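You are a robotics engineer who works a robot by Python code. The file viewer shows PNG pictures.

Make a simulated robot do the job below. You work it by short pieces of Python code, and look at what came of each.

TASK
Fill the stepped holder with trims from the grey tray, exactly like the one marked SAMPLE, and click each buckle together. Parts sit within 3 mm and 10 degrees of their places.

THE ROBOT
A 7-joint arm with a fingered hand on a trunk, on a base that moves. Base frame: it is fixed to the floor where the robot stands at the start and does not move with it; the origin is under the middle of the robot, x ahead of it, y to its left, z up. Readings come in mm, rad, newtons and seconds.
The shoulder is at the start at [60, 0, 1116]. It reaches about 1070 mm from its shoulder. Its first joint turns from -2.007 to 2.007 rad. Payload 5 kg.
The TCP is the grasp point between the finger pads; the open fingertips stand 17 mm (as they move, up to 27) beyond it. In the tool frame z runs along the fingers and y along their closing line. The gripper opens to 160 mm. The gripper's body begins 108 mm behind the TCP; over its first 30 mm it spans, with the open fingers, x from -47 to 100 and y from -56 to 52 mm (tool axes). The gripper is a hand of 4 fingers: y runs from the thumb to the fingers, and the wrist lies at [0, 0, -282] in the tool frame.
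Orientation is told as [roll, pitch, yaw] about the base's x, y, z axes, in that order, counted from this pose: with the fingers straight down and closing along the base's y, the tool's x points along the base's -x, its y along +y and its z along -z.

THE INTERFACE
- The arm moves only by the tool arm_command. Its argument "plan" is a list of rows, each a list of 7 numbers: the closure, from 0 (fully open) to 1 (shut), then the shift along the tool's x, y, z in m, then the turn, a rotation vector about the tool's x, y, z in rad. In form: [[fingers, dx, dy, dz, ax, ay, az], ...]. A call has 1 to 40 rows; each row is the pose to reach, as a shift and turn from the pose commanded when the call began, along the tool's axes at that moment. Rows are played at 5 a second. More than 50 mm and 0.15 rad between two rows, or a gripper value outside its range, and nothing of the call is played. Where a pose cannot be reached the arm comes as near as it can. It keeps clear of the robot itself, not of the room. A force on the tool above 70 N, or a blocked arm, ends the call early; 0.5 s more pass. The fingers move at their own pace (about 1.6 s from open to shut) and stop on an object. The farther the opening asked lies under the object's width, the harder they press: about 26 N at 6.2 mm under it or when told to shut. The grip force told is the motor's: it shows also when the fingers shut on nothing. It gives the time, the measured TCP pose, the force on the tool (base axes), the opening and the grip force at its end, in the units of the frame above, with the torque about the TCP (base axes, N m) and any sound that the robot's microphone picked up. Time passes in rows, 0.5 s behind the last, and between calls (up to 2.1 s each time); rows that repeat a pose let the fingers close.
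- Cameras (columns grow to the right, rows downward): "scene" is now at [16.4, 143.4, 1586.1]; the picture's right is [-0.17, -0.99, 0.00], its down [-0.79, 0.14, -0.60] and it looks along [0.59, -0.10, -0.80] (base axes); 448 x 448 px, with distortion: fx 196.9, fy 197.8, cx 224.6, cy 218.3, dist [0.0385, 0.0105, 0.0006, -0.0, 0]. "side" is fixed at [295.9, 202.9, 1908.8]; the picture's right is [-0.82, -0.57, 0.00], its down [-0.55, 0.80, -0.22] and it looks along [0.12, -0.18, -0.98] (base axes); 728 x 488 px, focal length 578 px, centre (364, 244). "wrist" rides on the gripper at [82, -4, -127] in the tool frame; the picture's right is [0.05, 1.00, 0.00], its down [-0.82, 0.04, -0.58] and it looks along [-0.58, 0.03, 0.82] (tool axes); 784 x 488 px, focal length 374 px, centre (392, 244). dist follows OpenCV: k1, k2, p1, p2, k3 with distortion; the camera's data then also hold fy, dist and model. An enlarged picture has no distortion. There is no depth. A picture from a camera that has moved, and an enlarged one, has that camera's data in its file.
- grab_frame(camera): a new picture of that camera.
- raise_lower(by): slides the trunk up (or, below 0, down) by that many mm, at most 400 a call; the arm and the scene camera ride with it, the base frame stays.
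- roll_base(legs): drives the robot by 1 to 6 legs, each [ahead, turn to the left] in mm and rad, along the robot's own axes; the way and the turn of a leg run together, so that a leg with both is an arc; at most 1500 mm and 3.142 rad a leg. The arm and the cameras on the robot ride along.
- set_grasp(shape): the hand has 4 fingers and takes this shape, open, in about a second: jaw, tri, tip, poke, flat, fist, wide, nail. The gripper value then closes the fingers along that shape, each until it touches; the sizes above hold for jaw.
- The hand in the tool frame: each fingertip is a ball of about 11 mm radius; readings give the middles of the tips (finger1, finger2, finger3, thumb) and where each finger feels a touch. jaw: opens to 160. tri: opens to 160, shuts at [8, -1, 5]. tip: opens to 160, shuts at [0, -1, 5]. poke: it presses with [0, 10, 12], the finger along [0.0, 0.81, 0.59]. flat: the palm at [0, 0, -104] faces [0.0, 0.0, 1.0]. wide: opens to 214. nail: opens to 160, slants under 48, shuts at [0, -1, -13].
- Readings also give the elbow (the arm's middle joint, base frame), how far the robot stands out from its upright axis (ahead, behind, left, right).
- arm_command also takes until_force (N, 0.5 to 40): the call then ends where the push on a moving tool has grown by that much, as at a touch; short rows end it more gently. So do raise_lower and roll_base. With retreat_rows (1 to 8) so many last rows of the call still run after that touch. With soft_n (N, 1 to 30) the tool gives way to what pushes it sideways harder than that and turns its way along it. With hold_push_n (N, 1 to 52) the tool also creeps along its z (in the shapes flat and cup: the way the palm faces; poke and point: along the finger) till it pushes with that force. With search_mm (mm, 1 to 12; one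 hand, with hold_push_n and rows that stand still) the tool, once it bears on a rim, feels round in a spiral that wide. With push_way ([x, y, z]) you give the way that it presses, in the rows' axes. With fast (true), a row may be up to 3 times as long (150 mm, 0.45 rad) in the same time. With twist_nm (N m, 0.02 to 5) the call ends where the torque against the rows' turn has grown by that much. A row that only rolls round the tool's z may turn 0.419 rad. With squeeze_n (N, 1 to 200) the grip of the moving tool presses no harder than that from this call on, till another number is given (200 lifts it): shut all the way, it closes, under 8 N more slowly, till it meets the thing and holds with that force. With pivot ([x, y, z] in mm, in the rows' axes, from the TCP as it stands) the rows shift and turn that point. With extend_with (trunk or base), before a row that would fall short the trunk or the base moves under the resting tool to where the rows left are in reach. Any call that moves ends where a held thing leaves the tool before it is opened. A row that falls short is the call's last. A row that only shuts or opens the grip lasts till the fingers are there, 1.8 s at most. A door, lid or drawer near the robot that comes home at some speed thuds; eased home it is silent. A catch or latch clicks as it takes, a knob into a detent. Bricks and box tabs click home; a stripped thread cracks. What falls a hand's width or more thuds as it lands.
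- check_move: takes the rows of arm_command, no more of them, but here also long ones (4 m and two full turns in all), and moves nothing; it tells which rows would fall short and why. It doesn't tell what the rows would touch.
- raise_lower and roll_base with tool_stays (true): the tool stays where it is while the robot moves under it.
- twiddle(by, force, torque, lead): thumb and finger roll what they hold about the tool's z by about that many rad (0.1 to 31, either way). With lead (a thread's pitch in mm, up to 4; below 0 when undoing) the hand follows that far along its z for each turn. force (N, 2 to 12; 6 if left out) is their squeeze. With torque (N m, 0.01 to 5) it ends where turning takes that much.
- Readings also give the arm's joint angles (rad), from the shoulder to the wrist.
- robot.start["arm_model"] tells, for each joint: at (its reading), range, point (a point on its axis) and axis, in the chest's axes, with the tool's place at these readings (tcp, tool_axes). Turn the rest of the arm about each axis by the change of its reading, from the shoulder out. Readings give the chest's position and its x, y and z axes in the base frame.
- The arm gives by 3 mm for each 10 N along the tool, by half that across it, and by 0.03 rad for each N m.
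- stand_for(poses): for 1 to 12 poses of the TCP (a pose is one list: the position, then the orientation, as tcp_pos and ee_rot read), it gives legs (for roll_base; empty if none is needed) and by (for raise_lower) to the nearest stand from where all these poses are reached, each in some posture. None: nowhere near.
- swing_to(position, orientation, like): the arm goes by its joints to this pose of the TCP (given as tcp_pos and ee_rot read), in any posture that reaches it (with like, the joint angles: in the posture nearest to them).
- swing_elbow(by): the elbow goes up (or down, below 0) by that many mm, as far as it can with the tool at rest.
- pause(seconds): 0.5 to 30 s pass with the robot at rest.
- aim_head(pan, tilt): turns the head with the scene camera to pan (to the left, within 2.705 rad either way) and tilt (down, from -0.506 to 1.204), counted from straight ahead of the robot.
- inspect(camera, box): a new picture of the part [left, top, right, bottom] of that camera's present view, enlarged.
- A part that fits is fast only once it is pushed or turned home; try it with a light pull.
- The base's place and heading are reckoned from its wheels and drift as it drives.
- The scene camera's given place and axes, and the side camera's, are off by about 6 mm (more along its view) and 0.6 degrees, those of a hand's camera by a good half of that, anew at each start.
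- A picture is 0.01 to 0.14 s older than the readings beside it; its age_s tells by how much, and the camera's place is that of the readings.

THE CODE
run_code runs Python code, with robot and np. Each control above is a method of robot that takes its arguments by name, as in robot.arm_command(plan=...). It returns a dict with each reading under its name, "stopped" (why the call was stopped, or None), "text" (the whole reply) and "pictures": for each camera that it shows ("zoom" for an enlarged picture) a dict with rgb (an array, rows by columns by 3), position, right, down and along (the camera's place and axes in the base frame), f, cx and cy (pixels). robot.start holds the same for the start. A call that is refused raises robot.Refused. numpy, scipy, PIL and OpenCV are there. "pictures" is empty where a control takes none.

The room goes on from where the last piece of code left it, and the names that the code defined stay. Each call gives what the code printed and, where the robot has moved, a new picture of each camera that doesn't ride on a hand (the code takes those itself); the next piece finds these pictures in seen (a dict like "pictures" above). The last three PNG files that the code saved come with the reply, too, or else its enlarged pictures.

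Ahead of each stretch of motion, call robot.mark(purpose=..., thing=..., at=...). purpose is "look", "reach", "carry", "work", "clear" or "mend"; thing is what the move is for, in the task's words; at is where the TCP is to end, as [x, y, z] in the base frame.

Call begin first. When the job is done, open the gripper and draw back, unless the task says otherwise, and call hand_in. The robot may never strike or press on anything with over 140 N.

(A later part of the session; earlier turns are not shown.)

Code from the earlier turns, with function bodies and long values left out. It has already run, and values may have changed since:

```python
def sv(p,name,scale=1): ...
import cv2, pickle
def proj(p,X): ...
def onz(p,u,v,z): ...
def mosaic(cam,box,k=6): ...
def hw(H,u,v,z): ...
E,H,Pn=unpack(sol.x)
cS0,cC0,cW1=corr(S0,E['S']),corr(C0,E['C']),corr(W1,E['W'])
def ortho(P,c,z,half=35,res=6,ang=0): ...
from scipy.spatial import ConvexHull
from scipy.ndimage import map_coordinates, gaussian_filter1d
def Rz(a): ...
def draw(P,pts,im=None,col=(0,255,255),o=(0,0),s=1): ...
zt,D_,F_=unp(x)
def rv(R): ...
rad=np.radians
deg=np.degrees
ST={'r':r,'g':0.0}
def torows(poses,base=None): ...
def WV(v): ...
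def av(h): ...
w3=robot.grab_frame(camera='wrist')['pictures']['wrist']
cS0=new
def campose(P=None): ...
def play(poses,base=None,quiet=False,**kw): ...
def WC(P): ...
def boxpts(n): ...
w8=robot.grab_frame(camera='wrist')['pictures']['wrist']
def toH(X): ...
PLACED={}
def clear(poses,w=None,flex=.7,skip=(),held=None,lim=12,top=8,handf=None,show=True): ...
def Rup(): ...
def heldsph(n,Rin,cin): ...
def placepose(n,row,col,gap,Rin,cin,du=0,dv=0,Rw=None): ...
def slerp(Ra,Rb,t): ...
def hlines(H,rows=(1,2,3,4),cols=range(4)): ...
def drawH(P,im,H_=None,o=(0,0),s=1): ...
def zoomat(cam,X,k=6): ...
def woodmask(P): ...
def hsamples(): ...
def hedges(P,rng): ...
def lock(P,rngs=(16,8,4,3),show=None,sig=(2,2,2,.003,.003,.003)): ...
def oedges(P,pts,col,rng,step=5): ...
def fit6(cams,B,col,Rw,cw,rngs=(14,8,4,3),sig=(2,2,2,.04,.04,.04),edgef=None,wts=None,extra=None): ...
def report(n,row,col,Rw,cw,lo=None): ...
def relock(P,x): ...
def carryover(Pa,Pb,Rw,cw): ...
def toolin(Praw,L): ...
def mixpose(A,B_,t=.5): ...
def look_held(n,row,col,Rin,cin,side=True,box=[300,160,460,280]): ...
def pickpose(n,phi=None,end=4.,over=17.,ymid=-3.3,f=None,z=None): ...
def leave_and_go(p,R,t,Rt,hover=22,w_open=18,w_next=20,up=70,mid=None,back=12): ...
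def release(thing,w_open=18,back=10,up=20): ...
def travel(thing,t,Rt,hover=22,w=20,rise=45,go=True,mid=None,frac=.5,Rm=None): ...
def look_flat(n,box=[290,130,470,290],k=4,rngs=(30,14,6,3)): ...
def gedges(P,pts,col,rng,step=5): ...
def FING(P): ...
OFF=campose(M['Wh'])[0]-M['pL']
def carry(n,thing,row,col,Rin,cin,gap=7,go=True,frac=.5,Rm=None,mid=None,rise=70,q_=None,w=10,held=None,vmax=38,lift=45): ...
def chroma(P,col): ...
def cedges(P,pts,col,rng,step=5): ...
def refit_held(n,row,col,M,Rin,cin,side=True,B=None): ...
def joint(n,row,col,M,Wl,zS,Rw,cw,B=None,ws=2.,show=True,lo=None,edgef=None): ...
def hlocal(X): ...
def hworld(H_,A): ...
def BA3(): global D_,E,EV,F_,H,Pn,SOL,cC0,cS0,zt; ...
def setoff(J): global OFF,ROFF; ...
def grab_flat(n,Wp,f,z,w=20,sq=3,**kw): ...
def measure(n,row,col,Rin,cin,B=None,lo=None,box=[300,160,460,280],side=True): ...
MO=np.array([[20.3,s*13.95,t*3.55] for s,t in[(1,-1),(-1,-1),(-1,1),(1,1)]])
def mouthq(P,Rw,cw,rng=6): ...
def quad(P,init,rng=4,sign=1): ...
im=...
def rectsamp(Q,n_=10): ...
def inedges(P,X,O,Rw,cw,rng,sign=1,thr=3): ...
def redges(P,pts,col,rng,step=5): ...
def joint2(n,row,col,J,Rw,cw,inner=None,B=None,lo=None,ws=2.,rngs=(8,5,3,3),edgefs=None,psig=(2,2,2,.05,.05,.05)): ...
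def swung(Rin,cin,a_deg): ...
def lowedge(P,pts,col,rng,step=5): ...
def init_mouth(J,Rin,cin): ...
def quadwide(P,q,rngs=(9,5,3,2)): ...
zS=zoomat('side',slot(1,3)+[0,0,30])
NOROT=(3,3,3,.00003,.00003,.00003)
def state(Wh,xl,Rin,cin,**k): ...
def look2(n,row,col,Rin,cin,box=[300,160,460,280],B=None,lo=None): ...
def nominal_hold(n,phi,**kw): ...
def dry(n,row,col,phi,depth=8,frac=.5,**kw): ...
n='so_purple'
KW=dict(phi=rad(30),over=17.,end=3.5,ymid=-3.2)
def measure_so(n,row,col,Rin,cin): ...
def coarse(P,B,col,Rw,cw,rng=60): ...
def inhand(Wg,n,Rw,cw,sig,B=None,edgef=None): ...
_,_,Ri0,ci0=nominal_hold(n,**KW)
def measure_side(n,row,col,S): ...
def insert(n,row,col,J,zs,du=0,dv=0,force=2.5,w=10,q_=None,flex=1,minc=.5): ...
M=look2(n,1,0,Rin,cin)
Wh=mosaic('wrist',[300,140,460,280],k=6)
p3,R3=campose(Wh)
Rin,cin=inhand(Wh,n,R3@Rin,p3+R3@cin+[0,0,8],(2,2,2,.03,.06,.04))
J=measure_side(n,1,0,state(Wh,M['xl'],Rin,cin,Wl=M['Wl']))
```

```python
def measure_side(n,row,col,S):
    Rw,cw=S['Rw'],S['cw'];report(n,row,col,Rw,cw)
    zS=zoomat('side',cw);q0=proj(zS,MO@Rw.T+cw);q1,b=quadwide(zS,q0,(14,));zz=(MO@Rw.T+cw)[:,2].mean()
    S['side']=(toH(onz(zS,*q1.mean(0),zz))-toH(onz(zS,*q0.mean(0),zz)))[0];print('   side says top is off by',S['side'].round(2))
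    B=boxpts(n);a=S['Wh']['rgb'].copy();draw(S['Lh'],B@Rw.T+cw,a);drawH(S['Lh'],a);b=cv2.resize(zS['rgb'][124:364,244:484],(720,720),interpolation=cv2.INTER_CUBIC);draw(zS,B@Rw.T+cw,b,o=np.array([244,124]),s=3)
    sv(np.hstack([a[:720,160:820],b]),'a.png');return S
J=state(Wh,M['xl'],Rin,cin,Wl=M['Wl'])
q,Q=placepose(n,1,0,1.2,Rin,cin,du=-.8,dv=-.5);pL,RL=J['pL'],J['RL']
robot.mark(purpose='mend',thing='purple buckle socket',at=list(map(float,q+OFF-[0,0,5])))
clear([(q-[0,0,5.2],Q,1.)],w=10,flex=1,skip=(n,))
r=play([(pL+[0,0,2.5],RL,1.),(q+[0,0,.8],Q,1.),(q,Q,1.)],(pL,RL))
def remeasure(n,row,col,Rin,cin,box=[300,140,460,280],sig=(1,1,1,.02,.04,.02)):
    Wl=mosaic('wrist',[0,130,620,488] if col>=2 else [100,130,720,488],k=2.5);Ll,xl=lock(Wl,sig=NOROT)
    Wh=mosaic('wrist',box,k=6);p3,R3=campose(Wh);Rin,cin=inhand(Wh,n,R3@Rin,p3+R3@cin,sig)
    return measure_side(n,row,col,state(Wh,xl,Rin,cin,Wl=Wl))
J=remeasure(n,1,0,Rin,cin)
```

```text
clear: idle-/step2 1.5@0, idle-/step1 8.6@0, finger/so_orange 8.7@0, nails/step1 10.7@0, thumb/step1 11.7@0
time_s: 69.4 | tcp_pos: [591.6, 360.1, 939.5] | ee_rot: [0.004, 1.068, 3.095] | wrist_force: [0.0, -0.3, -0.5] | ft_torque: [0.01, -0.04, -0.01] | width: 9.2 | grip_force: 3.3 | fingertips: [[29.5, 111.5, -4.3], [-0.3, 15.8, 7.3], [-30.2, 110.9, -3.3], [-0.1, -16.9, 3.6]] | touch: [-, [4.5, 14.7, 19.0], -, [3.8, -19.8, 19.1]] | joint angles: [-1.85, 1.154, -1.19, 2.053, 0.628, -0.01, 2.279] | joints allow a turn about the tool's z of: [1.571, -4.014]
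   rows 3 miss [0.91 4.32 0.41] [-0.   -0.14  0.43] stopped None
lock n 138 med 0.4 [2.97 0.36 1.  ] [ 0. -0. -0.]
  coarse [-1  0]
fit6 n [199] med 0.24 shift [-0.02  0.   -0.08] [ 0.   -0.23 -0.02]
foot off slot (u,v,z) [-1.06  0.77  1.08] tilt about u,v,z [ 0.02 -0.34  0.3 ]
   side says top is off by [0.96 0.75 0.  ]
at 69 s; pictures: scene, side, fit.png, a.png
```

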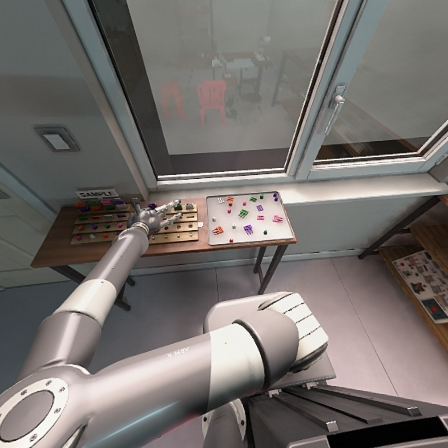

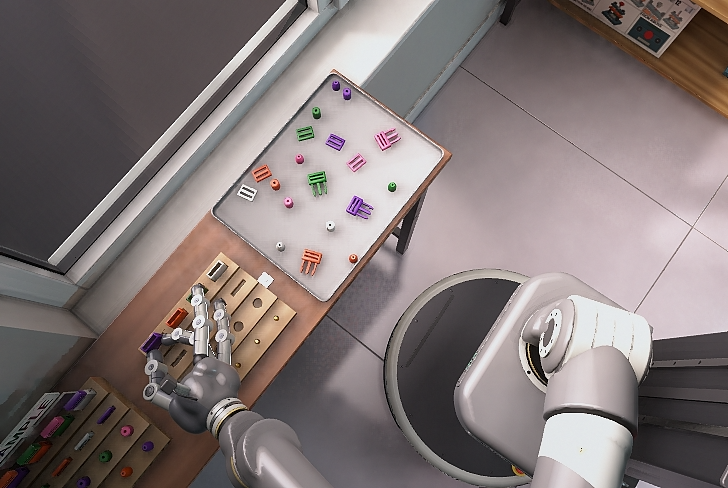

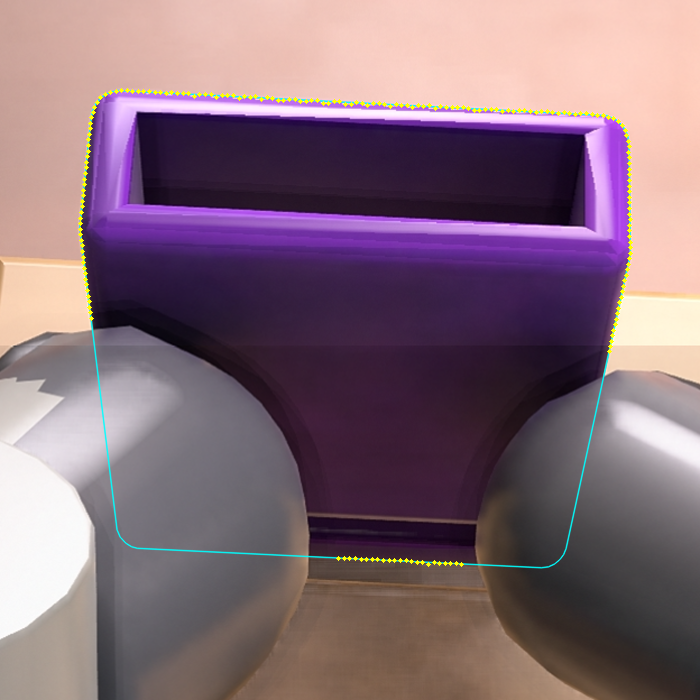

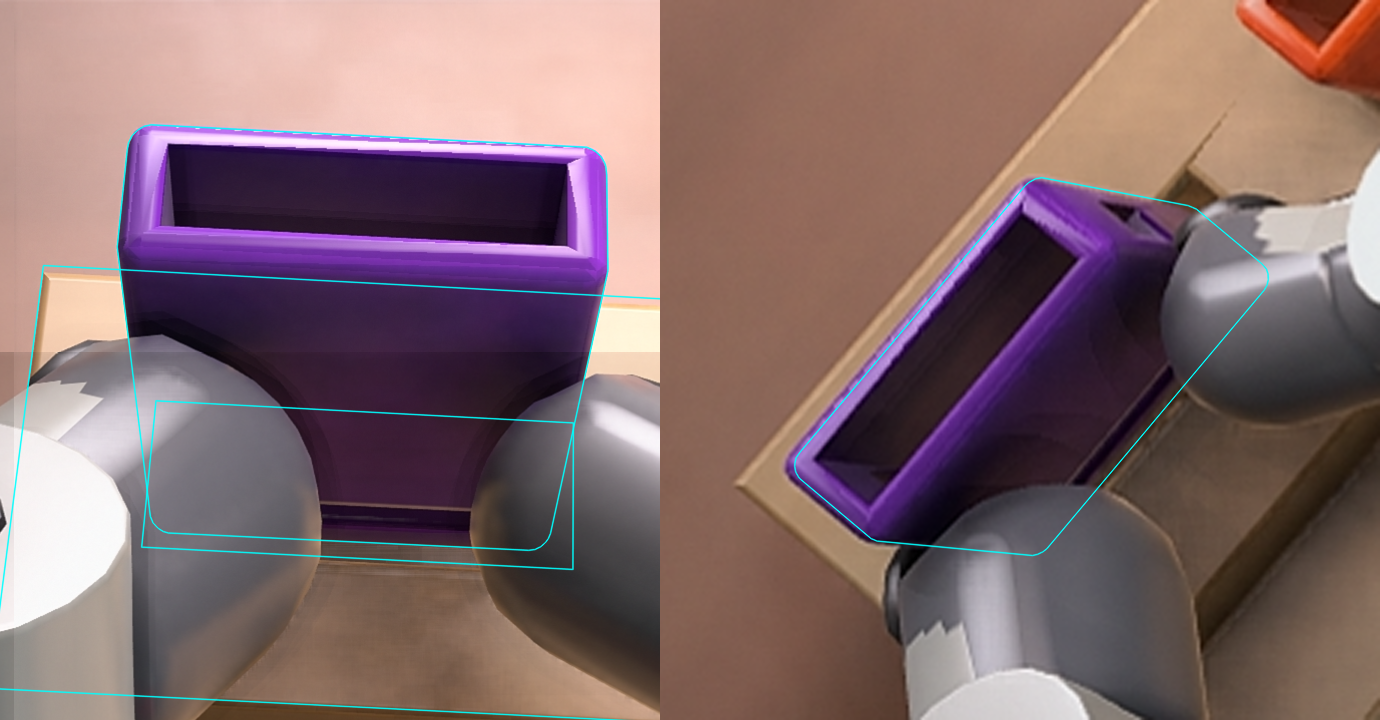

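```python
Rin,cin=J['Rin'],J['cin']
r=insert(n,1,0,J,(1.2,1.0,0,-1.3,-2.7,-4.2),du=-.95,dv=-.6,force=1.5)
J=remeasure(n,1,0,Rin,cin)
```

```text
gap now 1.1
  clear: idle-/step2 1.5@5, finger/so_orange 8.7@0, idle-/step1 8.9@5, nails/step1 10.6@5, thumb/step1 11.6@5
time_s: 71.0 | tcp_pos: [591.0, 358.4, 934.7] | ee_rot: [0.002, 1.061, 3.088] | wrist_force: [-0.1, -0.2, 0.3] | ft_torque: [0.0, 0.01, 0.0] | width: 9.2 | grip_force: 3.0 | fingertips: [[29.5, 111.5, -4.3], [-0.3, 15.8, 7.3], [-30.2, 110.9, -3.3], [0.3, -17.8, 4.2]] | touch: [-, [3.3, 14.3, 18.8], -, [4.0, -19.7, 19.4]] | joint angles: [-1.843, 1.157, -1.182, 2.051, 0.634, -0.01, 2.281] | joints allow a turn about the tool's z of: [1.571, -4.363]
   rows 6 miss [0.51 2.78 0.9 ] [0.08 0.02 0.13] stopped None
lock n 138 med 0.38 [2.13 0.7  0.58] [ 0. -0. -0.]
  coarse [-1  0]
fit6 n [202] med 0.25 shift [-0.    0.03 -0.09] [-0.03 -0.32  0.  ]
foot off slot (u,v,z) [-0.44 -0.73 -3.73] tilt about u,v,z [-0.05 -0.33 -0.06]
   side says top is off by [0.95 0.57 0.  ]
at 71 s; pictures: scene, side, fit.png, a.png
```

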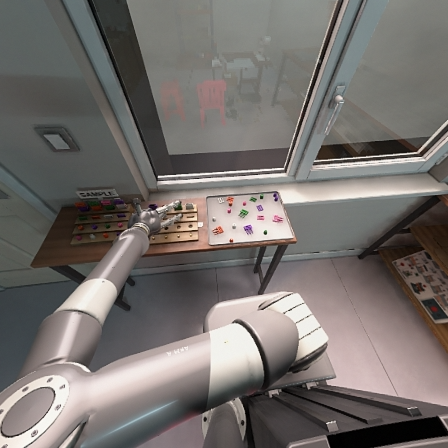

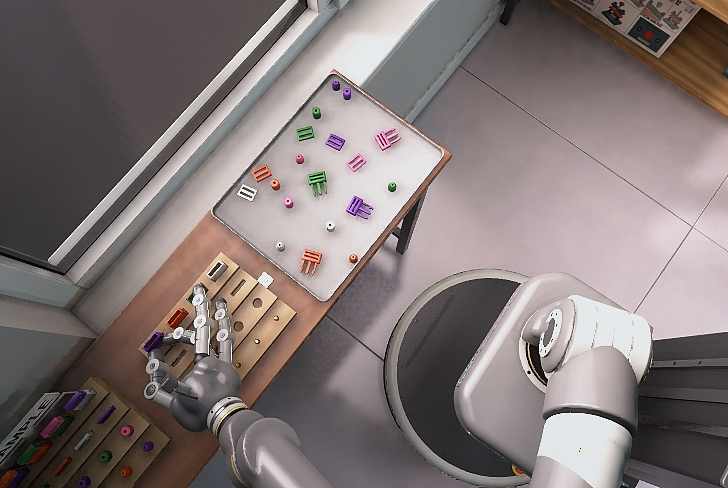

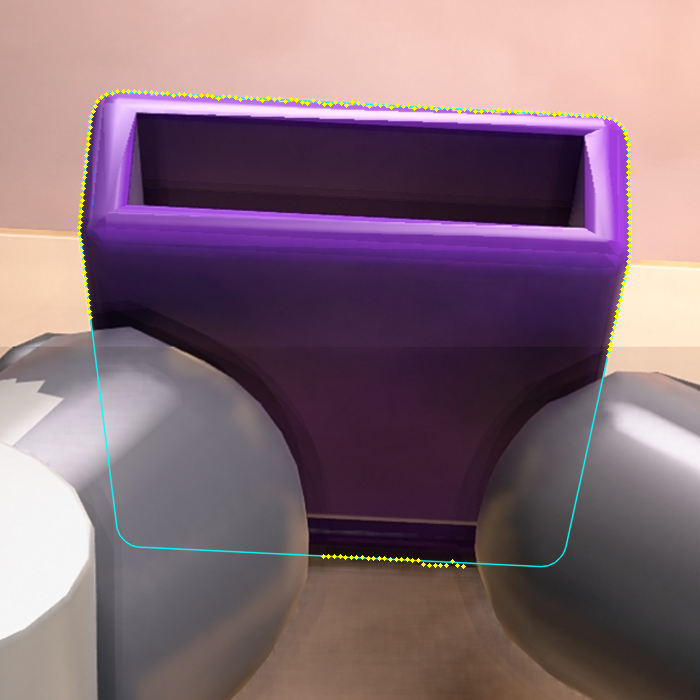

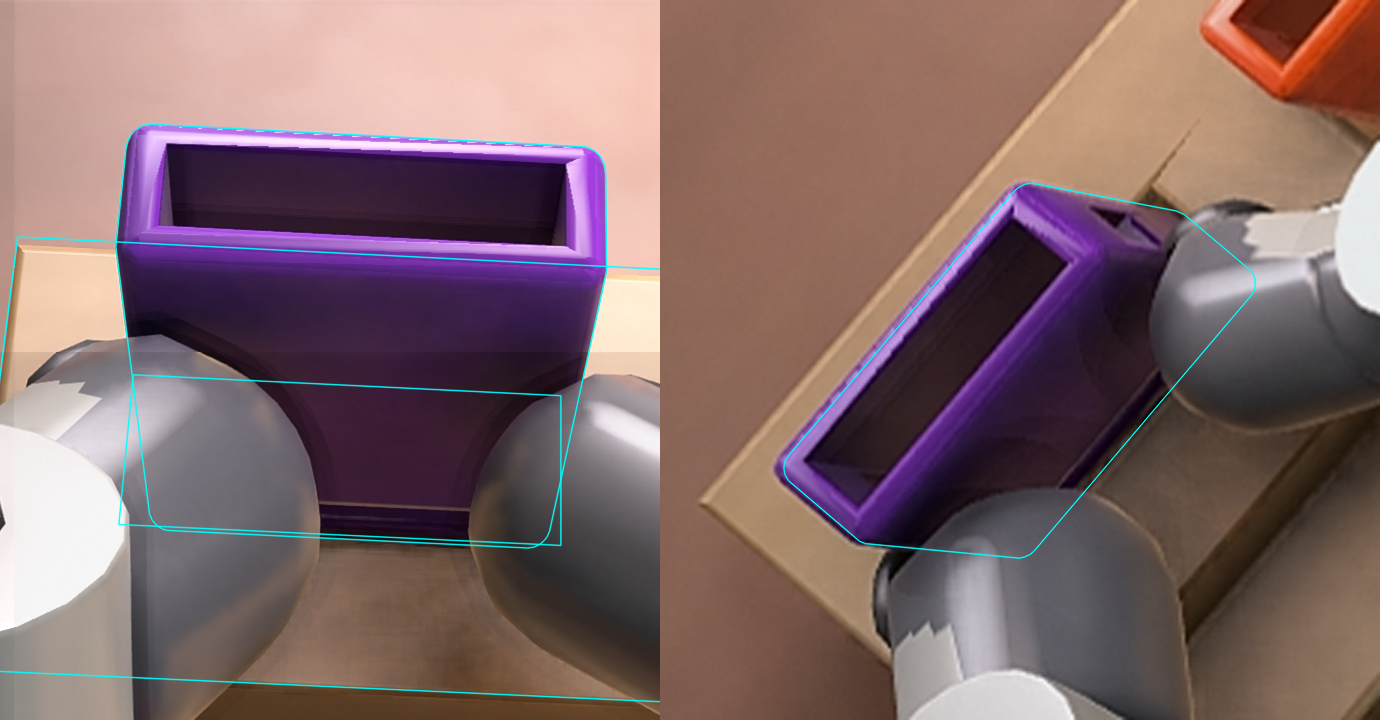

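```python
setoff(J);PLACED['so_purple']=(1,0)
release('purple buckle socket')
Wl=mosaic('wrist',[200,130,720,400],k=3);sv(Wl,'a.png')
ims=[]
for P,nm,z in[(WV('W2'),'pl_green',8),(cS0,'pl_orange',8),(WV('W1'),'pl_purple',8)]:
    f=F_[nm];im=ortho(P,f[:2]-av(f[2])[:2]*12,zt+z,half=26,res=10,ang=f[2])
    for k in range(-25,26,5):
        cv2.line(im,(260+k*10,505),(260+k*10,520),(0,0,255),1);cv2.line(im,(0,260+k*10),(12,260+k*10),(0,0,255),1)
    ims.append(im)
sv(np.hstack(ims),'b.png')
```

```text
OFF [0.44 2.16 0.73] [ 0.  0. -0.]
   rows 4 miss [0.96 1.62 0.1 ] [0.13 0.03 0.04] stopped None
at 75 s; pictures: scene, side, a.png, b.png
```

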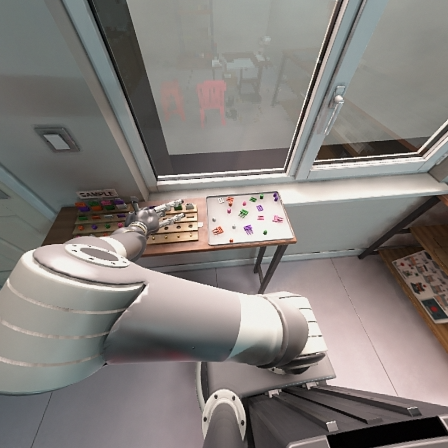

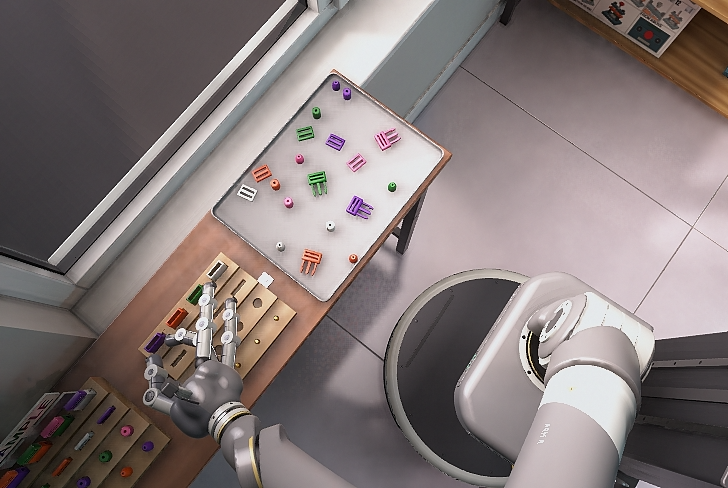

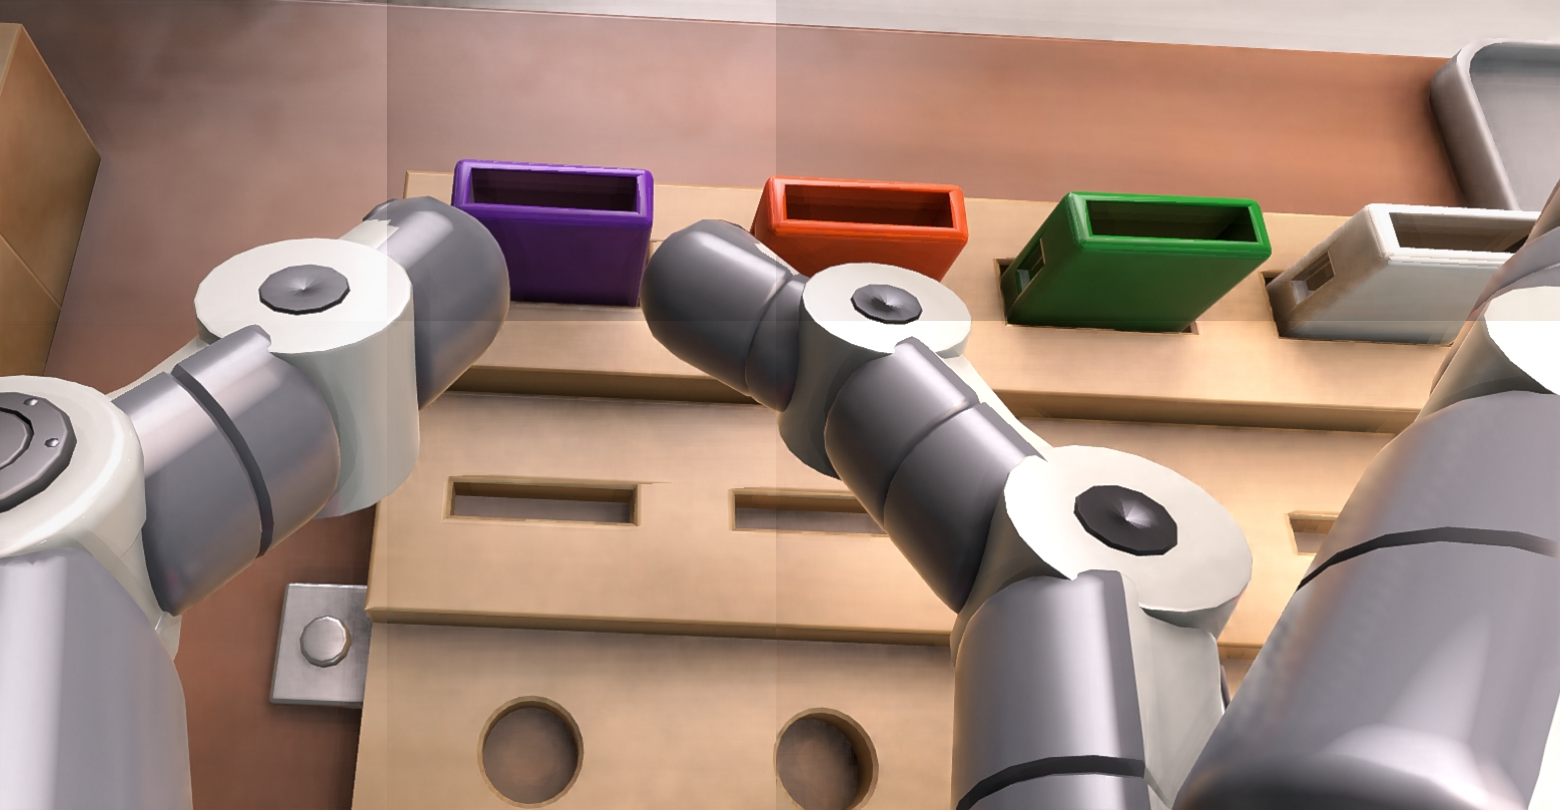

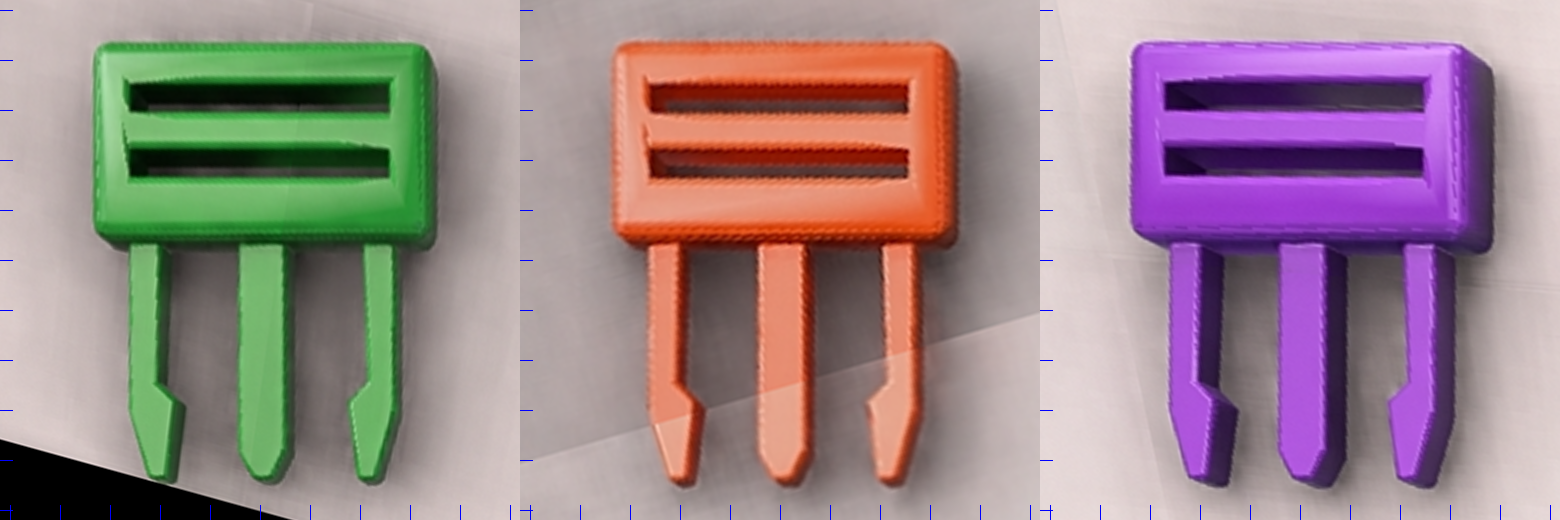

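```python
LO={'so':20.9,'pl':33.8,'sl':11.95};ZREF={'so':0,'pl':29.5,'sl':0}
def placepose(n,row,col,gap,Rin,cin,du=0,dv=0,Rw=None):
    Rw=Rup() if Rw is None else Rw
    foot=hw(H,H['u%d'%row]+du,(1.5-col)*H['p']+dv,H['z%d'%row]+ZREF[n[:2]]+gap)
    R=Rw@Rin.T;return foot+Rw[:,0]*LO[n[:2]]-R@cin,R
def report(n,row,col,Rw,cw,lo=None):
    f=toH(cw-Rw[:,0]*LO[n[:2]])[0]-[H['u%d'%row],(1.5-col)*H['p'],H['z%d'%row]+ZREF[n[:2]]]
    e=deg(rv(Rw@Rup().T))@Rz(H['yaw']);print('foot off slot (u,v,z)',f.round(2),'tilt about u,v,z',e.round(2));return f,e
def prism(poly,t=3.,b=.35):
    poly=np.array(poly,float);c=poly.mean(0);inner=poly-b*np.sign(poly-c)
    return np.vstack([np.c_[poly,np.full(len(poly),s*(t-b))] for s in(1,-1)]+[np.c_[inner,np.full(len(poly),s*t)] for s in(1,-1)])
PRONG=[prism([(-9,2.45),(-31,2.45),(-33.8,.8),(-33.8,-.8),(-31,-2.45),(-9,-2.45)])]+[prism([(-9,s*13.15),(-27,s*13.15),(-33.8,s*11.3),(-33.8,s*9.7),(-26,s*10.2),(-9,s*10.2)]) for s in(1,-1)]
def pieces(n): return [boxpts(n)]+(PRONG if n[:2]=='pl' else [])
for nm,col in[('pl_purple',3),('pl_pink',2),('pl_green',1),('pl_orange',0)]:
    for ph in (18,25): dry(nm,1,col,rad(ph),depth=22)
```

```text
pl_purple 18 every row is in reach
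  clear: nails/trayfloor 6.5@0, idle+/trayfloor 9.9@0, thumb/trayfloor 10.3@0, nails/table 10.3@0
  clear: nails/so_white 4.1@0, thumb/so_white 7.3@0, finger/so_white 7.8@0
pl_purple 25 would fall short: row 3, 4, 5 (row 3: joint 5 at its end (1 is at the shoulder); short by 27.0 mm and 0.105 rad; another posture of the arm reaches the last pose; with extend_with the robot looks for a place from which the rows are in reach)
  clear: idle+/trayfloor 6.3@0, nails/trayfloor 6.5@0, idle+/table 10.2@0, nails/table 10.4@0
  clear: nails/so_white 3.1@0, thumb/so_white 7.0@0, finger/so_white 7.4@0
pl_pink 18 every row is in reach
  clear: idle+/bar_purple 1.1@0, nails/trayfloor 6.5@0, idle+/trayfloor 9.9@0, thumb/trayfloor 10.3@0
  clear: nails/so_green 4.1@0, thumb/so_green 7.3@0, finger/so_green 7.8@0
pl_pink 25 every row is in reach
  clear: idle+/bar_purple 0.3@0, idle+/trayfloor 6.3@0, nails/trayfloor 6.5@0, idle+/cord_purple 10.2@0
  clear: nails/so_green 3.1@0, thumb/so_green 7.0@0, finger/so_green 7.4@0
pl_green 18 every row is in reach
  clear: nails/trayfloor 6.5@0, idle+/pl_pink 6.8@0, idle+/trayfloor 9.9@0, thumb/trayfloor 10.3@0
  clear: nails/so_orange 4.1@0, thumb/so_orange 7.3@0, finger/so_orange 7.8@0
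pl_green 25 would fall short: row 3, 5 (row 3: joint 5 at its end (1 is at the shoulder); short by 8.0 mm and 0.035 rad; another posture of the arm reaches the last pose; with extend_with the robot looks for a place from which the rows are in reach)
  clear: idle+/pl_pink 4.9@0, idle+/trayfloor 6.3@0, nails/trayfloor 6.5@0, idle+/table 10.2@0
  clear: nails/so_orange 3.1@0, thumb/so_orange 7.0@0, finger/so_orange 7.4@0
pl_orange 18 every row is in reach
  clear: nails/trayfloor 6.5@0, idle+/rim_f 7.4@0, thumb/trayfloor 10.3@0, nails/table 10.3@0
  clear: nails/so_purple 4.1@0, thumb/so_purple 7.3@0, finger/so_purple 7.8@0
pl_orange 25 every row is in reach
  clear: idle+/rim_f 5.6@0, nails/trayfloor 6.5@0, nails/table 10.4@0, thumb/trayfloor 10.5@0
  clear: nails/so_purple 3.1@0, thumb/so_purple 7.0@0, finger/so_purple 7.4@0
at 75 s; pictures: scene, side
```

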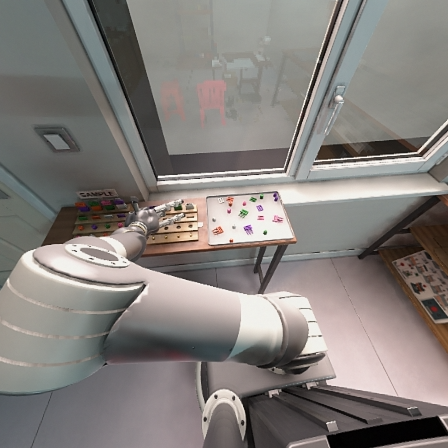

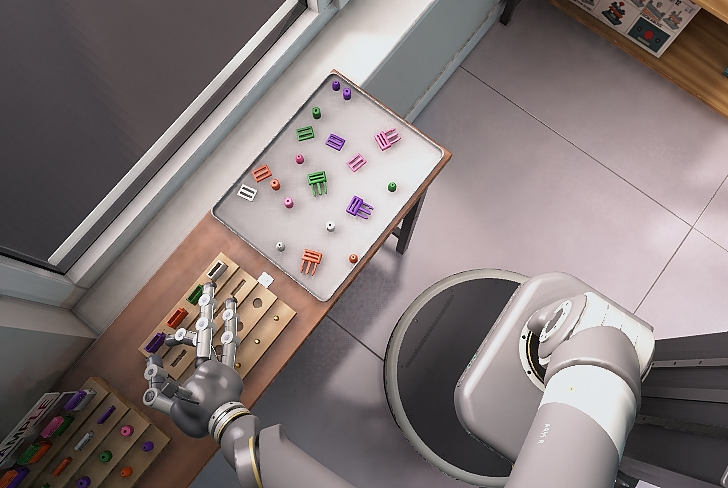

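```python
print(ST['r']['joint angles'])
F_['sl_green'][2]+=np.pi;F_['sl_orange'][2]+=np.pi;F_['sl_white'][2]-=np.pi
for nm,col,phs in[('sl_green',0,(35,42,48)),('sl_orange',1,(35,42,48)),('sl_white',2,(18,25,30)),('sl_purple',3,(20,30,40))]:
    for ph in phs: dry(nm,2,col,rad(ph),depth=4,end=4 if ph<=25 else 2 if ph<40 else 0.5,over=17 if ph<35 else 16.5)
```

```text
[-1.562, 0.733, -0.745, 2.072, 1.607, -0.531, 1.267]
sl_green 35 every row is in reach
  clear: idle+/rim_b -13.2@0, idle+/trayfloor -3.9@0, idle+/sl_orange -1.2@0, idle+/table -0.1@0
  clear: idle-/step3 -5.3@0, nails/step2 0.9@0, thumb/step2 2.8@0, finger/step2 3.6@0
sl_green 42 every row is in reach
  clear: idle+/rim_b -12.9@0, idle+/trayfloor -7.1@0, idle+/sl_orange -3.8@0, idle+/table -3.2@0
  clear: idle-/step3 -1.1@0, nails/step2 1.2@0, thumb/step2 3.9@0, finger/step2 4.6@0
sl_green 48 every row is in reach
  clear: idle+/rim_b -11.9@0, idle+/trayfloor -8.7@0, idle+/sl_orange -5.8@0, idle+/table -5.8@0
  clear: nails/step2 0.3@0, idle-/step3 1.4@0, thumb/step2 3.6@0, finger/step2 4.2@0
sl_orange 35 every row is in reach
  clear: idle+/rim_l -13.9@0, idle+/trayfloor -3.9@0, idle+/table -0.1@0, idle+/rim_b 0.0@0
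  clear: idle-/step3 -5.3@0, nails/step2 0.9@0, thumb/step2 2.8@0, finger/step2 3.6@0
sl_orange 42 every row is in reach
  clear: idle+/rim_l -14.2@0, idle+/trayfloor -7.1@0, idle+/table -3.2@0, idle+/rim_b -0.3@0
  clear: idle-/step3 -1.1@0, nails/step2 1.2@0, thumb/step2 3.9@0, finger/step2 4.6@0
sl_orange 48 every row is in reach
  clear: idle+/rim_l -13.4@0, idle+/trayfloor -9.6@0, idle+/table -5.8@0, idle+/rim_b -2.1@0
  clear: nails/step2 0.3@0, idle-/step3 1.4@0, thumb/step2 3.6@0, finger/step2 4.2@0
sl_white 18 every row is in reach
  clear: thumb/rim_b -2.4@0, idle+/pl_green -0.7@0, nails/trayfloor 1.6@0, nails/rim_b 2.4@0
  clear: idle-/rim_l -0.1@0, thumb/step2 1.9@0, nails/step2 2.7@0, finger/step2 3.1@0
sl_white 25 every row is in reach
  clear: idle+/pl_green -2.3@0, thumb/rim_b -2.2@0, idle+/trayfloor 1.4@0, nails/trayfloor 1.6@0
  clear: nails/step2 1.0@0, thumb/step2 1.4@0, idle-/rim_l 1.6@0, finger/step2 2.5@0
sl_white 30 every row is in reach
  clear: idle+/pl_green -4.3@0, thumb/rim_b -2.3@0, idle+/trayfloor -1.0@0, nails/trayfloor 1.8@0
  clear: nails/step2 1.9@0, thumb/step2 3.1@0, finger/step2 4.1@0, idle-/rim_l 5.0@0
sl_purple 20 would fall short: row 7, 8 (row 7: joint 4 at its end (1 is at the shoulder); short by 99.0 mm and 0.698 rad; another posture of the arm reaches the last pose; with extend_with the robot looks for a place from which the rows are in reach)
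  clear: idle+/rim_b -1.9@0, nails/trayfloor 1.6@0, nails/table 5.4@0, thumb/trayfloor 5.4@0
  clear: thumb/step2 1.7@0, nails/step2 2.2@0, finger/step2 3.0@0, idle-/pl_orange 3.8@0
sl_purple 30 every row is in reach
  clear: idle+/rim_b -5.0@0, nails/trayfloor 1.8@0, idle+/trayfloor 2.9@0, idle+/table 3.6@0
  clear: nails/step2 1.9@0, thumb/step2 3.1@0, finger/step2 4.1@0, idle-/pl_orange 6.7@0
sl_purple 40 every row is in reach
  clear: idle+/rim_b -8.3@0, idle+/table -1.1@0, idle+/trayfloor -0.3@0, nails/trayfloor 2.2@0
  clear: nails/step2 1.5@0, thumb/step2 4.0@0, finger/step2 4.7@0, idle-/pl_orange 10.4@0
at 75 s; pictures: scene, side
```

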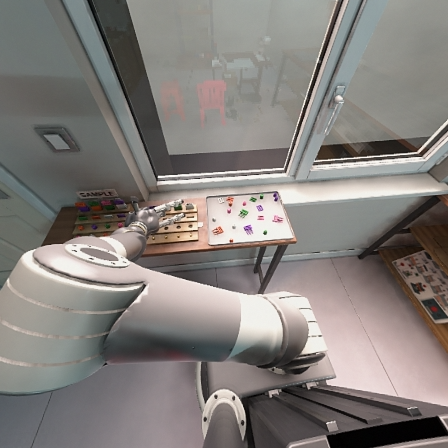

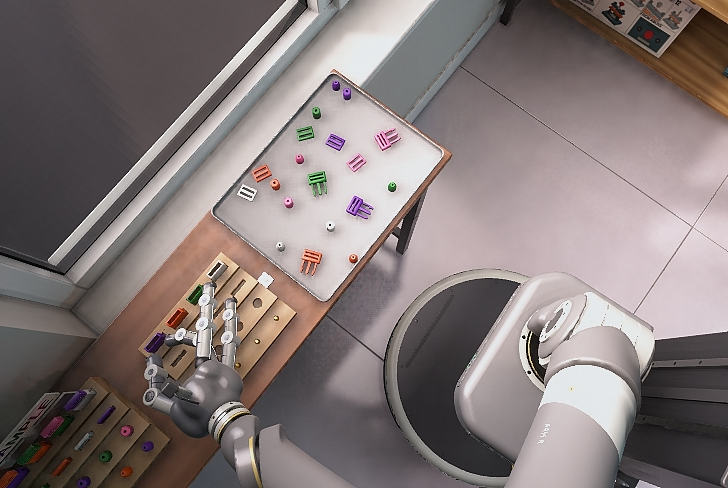

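```python
def drawrim(P,im,z,u0,u1,v0,v1,col,o=(0,0),s=1):
    q=[hw(H,u1,v1-15,z),hw(H,u1,v0+15,z)],[hw(H,u1-15,v1,z),hw(H,u0+15,v1,z)]
    for a,b in q:
        X=a+(b-a)*np.linspace(0,1,60)[:,None];X=X[((X-P['position'])@P['along'])>20];uv=(proj(P,X)-o+.5)*s-.5
        for c in uv:cv2.circle(im,tuple(np.round(c).astype(int)),1,col,-1)
for nm,P in[('w3',WC(w3)),('w8',WC(w8))]: pass
P=WV('W2');a=cv2.resize(P['rgb'][0:500,1200:1770],None,fx=1.6,fy=1.6,interpolation=cv2.INTER_CUBIC)
def unH(u,v,z): return hw(H,u,v,z)
# cross-sections through the back rim, seen by three cameras, as brightness along u at the floor's height
import matplotlib;matplotlib.use('Agg');import matplotlib.pyplot as plt
fig,ax=plt.subplots(4,1,figsize=(12,10));us=np.arange(145,190,.1)
for a_,(nm,P,v) in zip(ax,[('side',cS0,-300),('W1',WV('W1'),-360),('W2',WV('W2'),-330),('scene',cC0,-300)]):
    prof=0
    for dv in np.arange(-8,8.1,1):
        uv=proj(P,np.array([hw(H,u,v+dv,zt) for u in us]));prof=prof+map_coordinates(P['rgb'].astype(np.float32).mean(2),[uv[:,1],uv[:,0]],order=1)
    c=toH(P['position'])[0];a_.plot(us,prof/17);a_.set_title('%s du/dz=%.3f'%(nm,(165-c[0])/(c[2]-zt)));a_.grid();a_.set_xticks(range(145,190,2))
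plt.tight_layout();plt.savefig('a.png',dpi=90)
sv(cv2.resize(w8['rgb'][20:200,380:660],None,fx=4,fy=4,interpolation=cv2.INTER_CUBIC),'b.png')
```

```text
Traceback (most recent call last):
  File "code74", line 11, in <module>
    import matplotlib;matplotlib.use('Agg');import matplotlib.pyplot as plt
    ^^^^^^^^^^^^^^^^^
ModuleNotFoundError: No module named 'matplotlib'
at 75 s; pictures: none, as the robot has not moved
```

```python
ims=[]
for nm,P,v in [('side',cS0,-300),('W1',WV('W1'),-360),('W2',WV('W2'),-330),('scene',cC0,-300)]:
    im=ortho(P,hw(H,165,v,zt)[:2],zt,half=22,res=16,ang=H['yaw'])[:,230:474].copy();c=toH(P['position'])[0]
    for u in range(145,187,5):
        y=int(352-(u-165)*16);cv2.line(im,(0,y),(25,y),(0,0,255),1);cv2.putText(im,str(u),(28,y+5),0,.5,(0,0,255),1)
    print(nm,'du/dz',round((165-c[0])/(c[2]-zt),3));ims.append(im)
sv(np.hstack(ims),'a.png')
P=WC(w8);im=cv2.resize(w8['rgb'][20:200,380:660],None,fx=4,fy=4,interpolation=cv2.INTER_CUBIC)
for z,c in[(zt+6,(0,255,255)),(zt+10,(255,255,0))]:drawrim(P,im,z,-117,162,-518,-148,c,o=np.array([380,20]),s=4)
sv(im,'b.png')
```

```text
side du/dz 0.396
W1 du/dz 0.653
W2 du/dz 0.655
scene du/dz 0.944
at 75 s; pictures: a.png, b.png
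```

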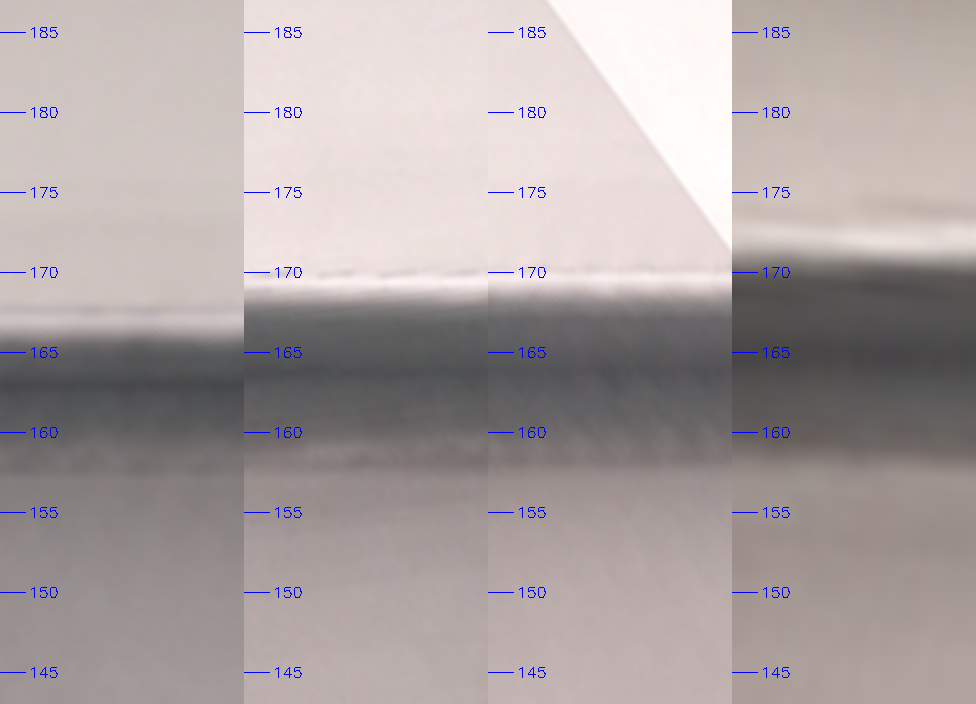

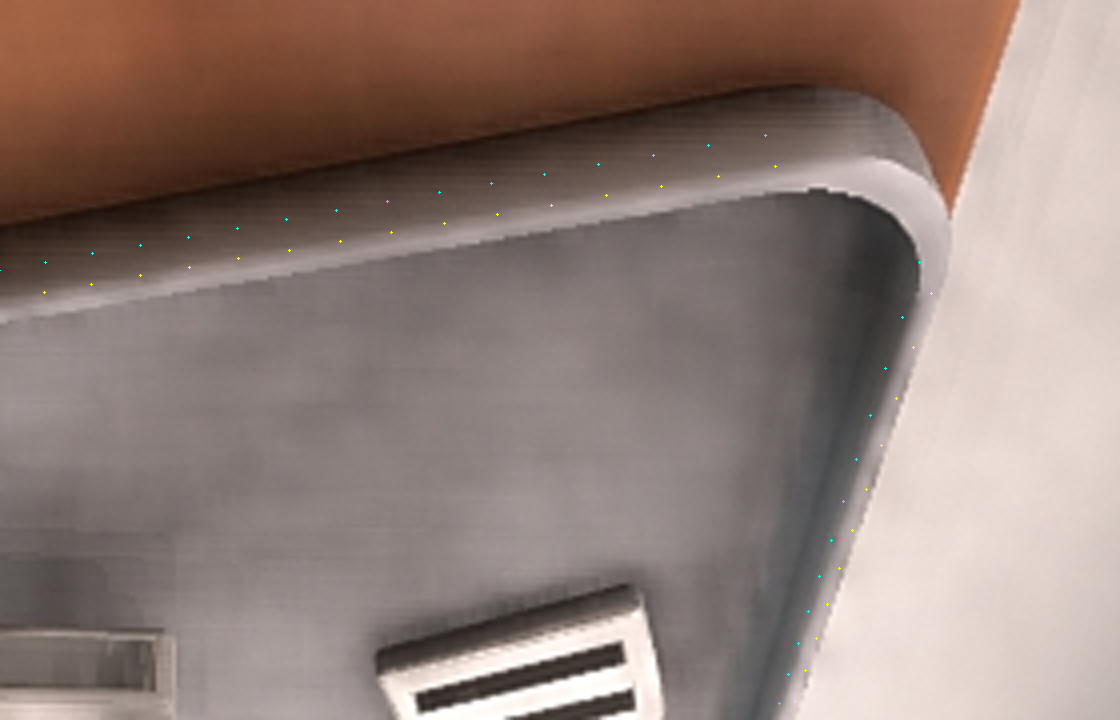

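```python
def scan(n,phi,gone=(),w=16,**kw):
    t,Rt=pickpose(n,phi=phi,**kw);o={}
    for fl in (0,.5,1):
        for (a,b),(m,i) in clear([(t,Rt,1)],w=w,flex=fl,skip=(n,)+tuple(gone),show=False,lim=6):
            if b in('table',) or (a!='idle+' and b=='trayfloor'):continue
            o.setdefault(a+'/'+b,{})[fl]=round(m,1)
    print(n,round(deg(F_[n][2])),round(deg(phi)),o)
for nm in['sl_green','sl_orange','sl_white','sl_purple']:
    for k in range(2):
        for ph in (18,25,30): scan(nm,rad(ph),end=3)
        F_[nm][2]=(F_[nm][2]+2*np.pi)%(2*np.pi)-np.pi
for ph in (10,18,25):
    for en in (3,7): scan('pl_pink',rad(ph),w=20,end=en)
```

```text
sl_green 140 18 {'idle+/rim_b': {0: np.float64(4.6), 0.5: np.float64(-0.2), 1: np.float64(-5.0)}, 'idle+/sl_orange': {1: np.float64(3.7)}, 'idle+/trayfloor': {1: np.float64(5.0)}}
sl_green 140 25 {'idle+/rim_b': {0: np.float64(0.6), 0.5: np.float64(-4.0), 1: np.float64(-8.6)}, 'idle+/sl_orange': {0.5: np.float64(4.7), 1: np.float64(1.9)}, 'idle+/trayfloor': {1: np.float64(1.4)}}
sl_green 140 30 {'idle+/rim_b': {0: np.float64(-2.3), 0.5: np.float64(-6.7), 1: np.float64(-11.0)}, 'idle+/sl_orange': {0.5: np.float64(3.1), 1: np.float64(1.3)}, 'idle+/trayfloor': {0.5: np.float64(3.4), 1: np.float64(-1.0)}}
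sl_green -40 18 {'finger/bar_green': {0: np.float64(0.8), 0.5: np.float64(0.8), 1: np.float64(0.8)}, 'idle+/rim_r': {0: np.float64(5.3), 0.5: np.float64(4.2)}, 'idle+/bar_purple': {0: np.float64(5.7), 0.5: np.float64(1.4), 1: np.float64(-2.8)}, 'idle+/trayfloor': {1: np.float64(5.0)}}
sl_green -40 25 {'palm/glass': {0: np.float64(-2.4), 0.5: np.float64(-2.4), 1: np.float64(-2.4)}, 'finger/bar_green': {0: np.float64(0.1), 0.5: np.float64(0.1), 1: np.float64(0.1)}, 'idle+/rim_r': {0: np.float64(1.5), 0.5: np.float64(1.8), 1: np.float64(5.9)}, 'idle+/bar_purple': {0: np.float64(1.7), 0.5: np.float64(-2.4), 1: np.float64(-6.0)}, 'idle+/trayfloor': {0.5: np.float64(6.0), 1: np.float64(1.4)}}
sl_green -40 30 {'palm/glass': {0: np.float64(-19.9), 0.5: np.float64(-19.9), 1: np.float64(-19.9)}, 'idle+/bar_purple': {0: np.float64(-1.2), 0.5: np.float64(-4.8), 1: np.float64(-7.9)}, 'idle+/rim_r': {0: np.float64(-1.1), 0.5: np.float64(0.8)}, 'finger/bar_green': {0: np.float64(-0.5), 0.5: np.float64(-0.5), 1: np.float64(-0.5)}, 'idle+/trayfloor': {0.5: np.float64(3.3), 1: np.float64(-1.0)}}
sl_orange 153 18 {'finger/sl_white': {0: np.float64(5.0), 0.5: np.float64(5.0), 1: np.float64(5.0)}, 'idle+/rim_l': {0.5: np.float64(0.4), 1: np.float64(-5.0)}, 'idle+/rim_b': {1: np.float64(3.3)}, 'idle+/trayfloor': {1: np.float64(5.0)}}
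sl_orange 153 25 {'idle+/rim_l': {0: np.float64(4.1), 0.5: np.float64(-3.2), 1: np.float64(-8.6)}, 'finger/sl_white': {0: np.float64(5.4), 0.5: np.float64(5.4), 1: np.float64(5.4)}, 'thumb/bar_orange': {0: np.float64(5.9), 0.5: np.float64(5.9), 1: np.float64(5.9)}, 'idle+/rim_b': {0.5: np.float64(4.1), 1: np.float64(1.3)}, 'idle+/trayfloor': {1: np.float64(1.4)}}
sl_orange 153 30 {'idle+/rim_l': {0: np.float64(1.9), 0.5: np.float64(-5.6), 1: np.float64(-11.0)}, 'thumb/bar_orange': {0: np.float64(5.3), 0.5: np.float64(5.3), 1: np.float64(5.3)}, 'finger/sl_white': {0: np.float64(5.8), 0.5: np.float64(5.8), 1: np.float64(5.8)}, 'idle+/rim_b': {0.5: np.float64(2.5), 1: np.float64(0.1)}, 'idle+/trayfloor': {0.5: np.float64(4.6), 1: np.float64(-1.0)}}
sl_orange -27 18 {'palm/glass': {0: np.float64(-1.9), 0.5: np.float64(-1.9), 1: np.float64(-1.9)}, 'thumb/rim_b': {0: np.float64(-0.6), 0.5: np.float64(-0.6), 1: np.float64(-0.6)}, 'camera/glass': {0: np.float64(0.7), 0.5: np.float64(0.7), 1: np.float64(0.7)}, 'idle+/bar_green': {0: np.float64(4.2)}, 'nails/rim_b': {0: np.float64(5.1), 0.5: np.float64(5.1), 1: np.float64(5.1)}, 'idle+/sl_green': {0.5: np.float64(4.8), 1: np.float64(0.0)}, 'idle+/trayfloor': {1: np.float64(5.0)}}
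sl_orange -27 25 {'palm/glass': {0: np.float64(-31.4), 0.5: np.float64(-31.4), 1: np.float64(-31.4)}, 'camera/glass': {0: np.float64(-9.6), 0.5: np.float64(-9.6), 1: np.float64(-9.6)}, 'thumb/rim_b': {0: np.float64(-0.1), 0.5: np.float64(-0.1), 1: np.float64(-0.1)}, 'idle+/bar_green': {0: np.float64(3.8)}, 'idle+/sl_green': {0: np.float64(5.6), 0.5: np.float64(1.0), 1: np.float64(-3.6)}, 'idle+/trayfloor': {0.5: np.float64(6.0), 1: np.float64(1.4)}}
sl_orange -27 30 {'palm/glass': {0: np.float64(-51.5), 0.5: np.float64(-51.5), 1: np.float64(-51.5)}, 'camera/glass': {0: np.float64(-15.8), 0.5: np.float64(-15.8), 1: np.float64(-15.8)}, 'thumb/rim_b': {0: np.float64(0.2), 0.5: np.float64(0.2), 1: np.float64(0.2)}, 'idle+/sl_green': {0: np.float64(2.7), 0.5: np.float64(-1.7), 1: np.float64(-6.0)}, 'idle+/bar_green': {0: np.float64(3.9)}, 'idle+/trayfloor': {0.5: np.float64(3.3), 1: np.float64(-1.0)}}
sl_white -80 18 {'thumb/rim_b': {0: np.float64(-1.3), 0.5: np.float64(-1.3), 1: np.float64(-1.3)}, 'nails/rim_b': {0: np.float64(4.5), 0.5: np.float64(4.5), 1: np.float64(4.5)}, 'finger/bar_orange': {0: np.float64(5.4), 0.5: np.float64(5.4), 1: np.float64(5.4)}, 'idle+/pl_green': {0.5: np.float64(3.2), 1: np.float64(-1.3)}, 'idle+/trayfloor': {1: np.float64(5.0)}}
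sl_white -80 25 {'thumb/rim_b': {0: np.float64(-1.1), 0.5: np.float64(-1.1), 1: np.float64(-1.1)}, 'finger/bar_orange': {0: np.float64(4.1), 0.5: np.float64(4.1), 1: np.float64(4.1)}, 'nails/rim_b': {0: np.float64(5.0), 0.5: np.float64(5.0), 1: np.float64(5.0)}, 'idle+/pl_green': {0: np.float64(5.1), 0.5: np.float64(0.2), 1: np.float64(-3.2)}, 'idle+/trayfloor': {0.5: np.float64(6.0), 1: np.float64(1.4)}}
sl_white -80 30 {'thumb/rim_b': {0: np.float64(-0.9), 0.5: np.float64(-0.9), 1: np.float64(-0.9)}, 'idle+/pl_green': {0: np.float64(2.9), 0.5: np.float64(-1.4), 1: np.float64(-3.3)}, 'finger/bar_orange': {0: np.float64(3.2), 0.5: np.float64(3.2), 1: np.float64(3.2)}, 'nails/rim_b': {0: np.float64(5.4), 0.5: np.float64(5.4), 1: np.float64(5.4)}, 'idle+/trayfloor': {0.5: np.float64(3.3), 1: np.float64(-1.0)}}
sl_white 100 18 {'idle+/frame': {0: np.float64(-9.1), 0.5: np.float64(-3.6), 1: np.float64(1.8)}, 'finger/rim_b': {0: np.float64(-1.3), 0.5: np.float64(-1.3), 1: np.float64(-1.3)}, 'nails/rim_b': {0: np.float64(4.8), 0.5: np.float64(4.8), 1: np.float64(4.8)}, 'idle-/frame': {0.5: np.float64(2.9), 1: np.float64(-1.9)}}
sl_white 100 25 {'idle+/frame': {0: np.float64(-9.1), 0.5: np.float64(-3.7), 1: np.float64(1.6)}, 'finger/rim_b': {0: np.float64(-1.3), 0.5: np.float64(-1.3), 1: np.float64(-1.3)}, 'nails/rim_b': {0: np.float64(4.4), 0.5: np.float64(4.4), 1: np.float64(4.4)}, 'idle-/frame': {0.5: np.float64(5.9), 1: np.float64(1.4)}}
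sl_white 100 30 {'idle+/frame': {0: np.float64(-9.1), 0.5: np.float64(-3.8), 1: np.float64(1.4)}, 'finger/rim_b': {0: np.float64(-1.2), 0.5: np.float64(-1.2), 1: np.float64(-1.2)}, 'nails/rim_b': {0: np.float64(4.2), 0.5: np.float64(4.2), 1: np.float64(4.2)}, 'idle-/frame': {1: np.float64(3.5)}}
sl_purple 98 18 {'idle+/rim_b': {0.5: np.float64(5.9), 1: np.float64(-1.4)}}
sl_purple 98 25 {'idle+/rim_b': {0.5: np.float64(3.3), 1: np.float64(-3.1)}, 'idle+/trayfloor': {1: np.float64(4.8)}}
sl_purple 98 30 {'idle+/rim_b': {0.5: np.float64(1.2), 1: np.float64(-4.9)}, 'idle+/trayfloor': {1: np.float64(3.0)}}
sl_purple -82 18 {'idle+/trayfloor': {1: np.float64(5.0)}}
sl_purple -82 25 {'idle+/trayfloor': {0.5: np.float64(6.0), 1: np.float64(1.4)}, 'idle+/pl_pink': {1: np.float64(4.0)}}
sl_purple -82 30 {'idle+/trayfloor': {0.5: np.float64(3.3), 1: np.float64(-1.0)}, 'idle+/pl_pink': {1: np.float64(2.6)}}
pl_pink 63 10 {'idle+/bar_purple': {1: np.float64(2.8)}}
pl_pink 63 10 {'idle+/bar_purple': {0.5: np.float64(2.6), 1: np.float64(-1.1)}}
pl_pink 63 18 {'idle+/bar_purple': {0.5: np.float64(4.9), 1: np.float64(2.1)}}
pl_pink 63 18 {'idle+/cord_purple': {0: np.float64(4.8), 0.5: np.float64(5.8)}, 'idle+/bar_purple': {0.5: np.float64(1.2), 1: np.float64(-1.8)}}
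pl_pink 63 25 {'idle+/cord_purple': {0: np.float64(4.6)}, 'idle+/bar_purple': {0.5: np.float64(4.4), 1: np.float64(1.3)}}
pl_pink 63 25 {'idle+/cord_purple': {0: np.float64(2.3), 0.5: np.float64(4.6)}, 'idle+/bar_purple': {0: np.float64(5.5), 0.5: np.float64(0.6), 1: np.float64(-2.7)}}
at 75 s; pictures: none, as the robot has not moved
```

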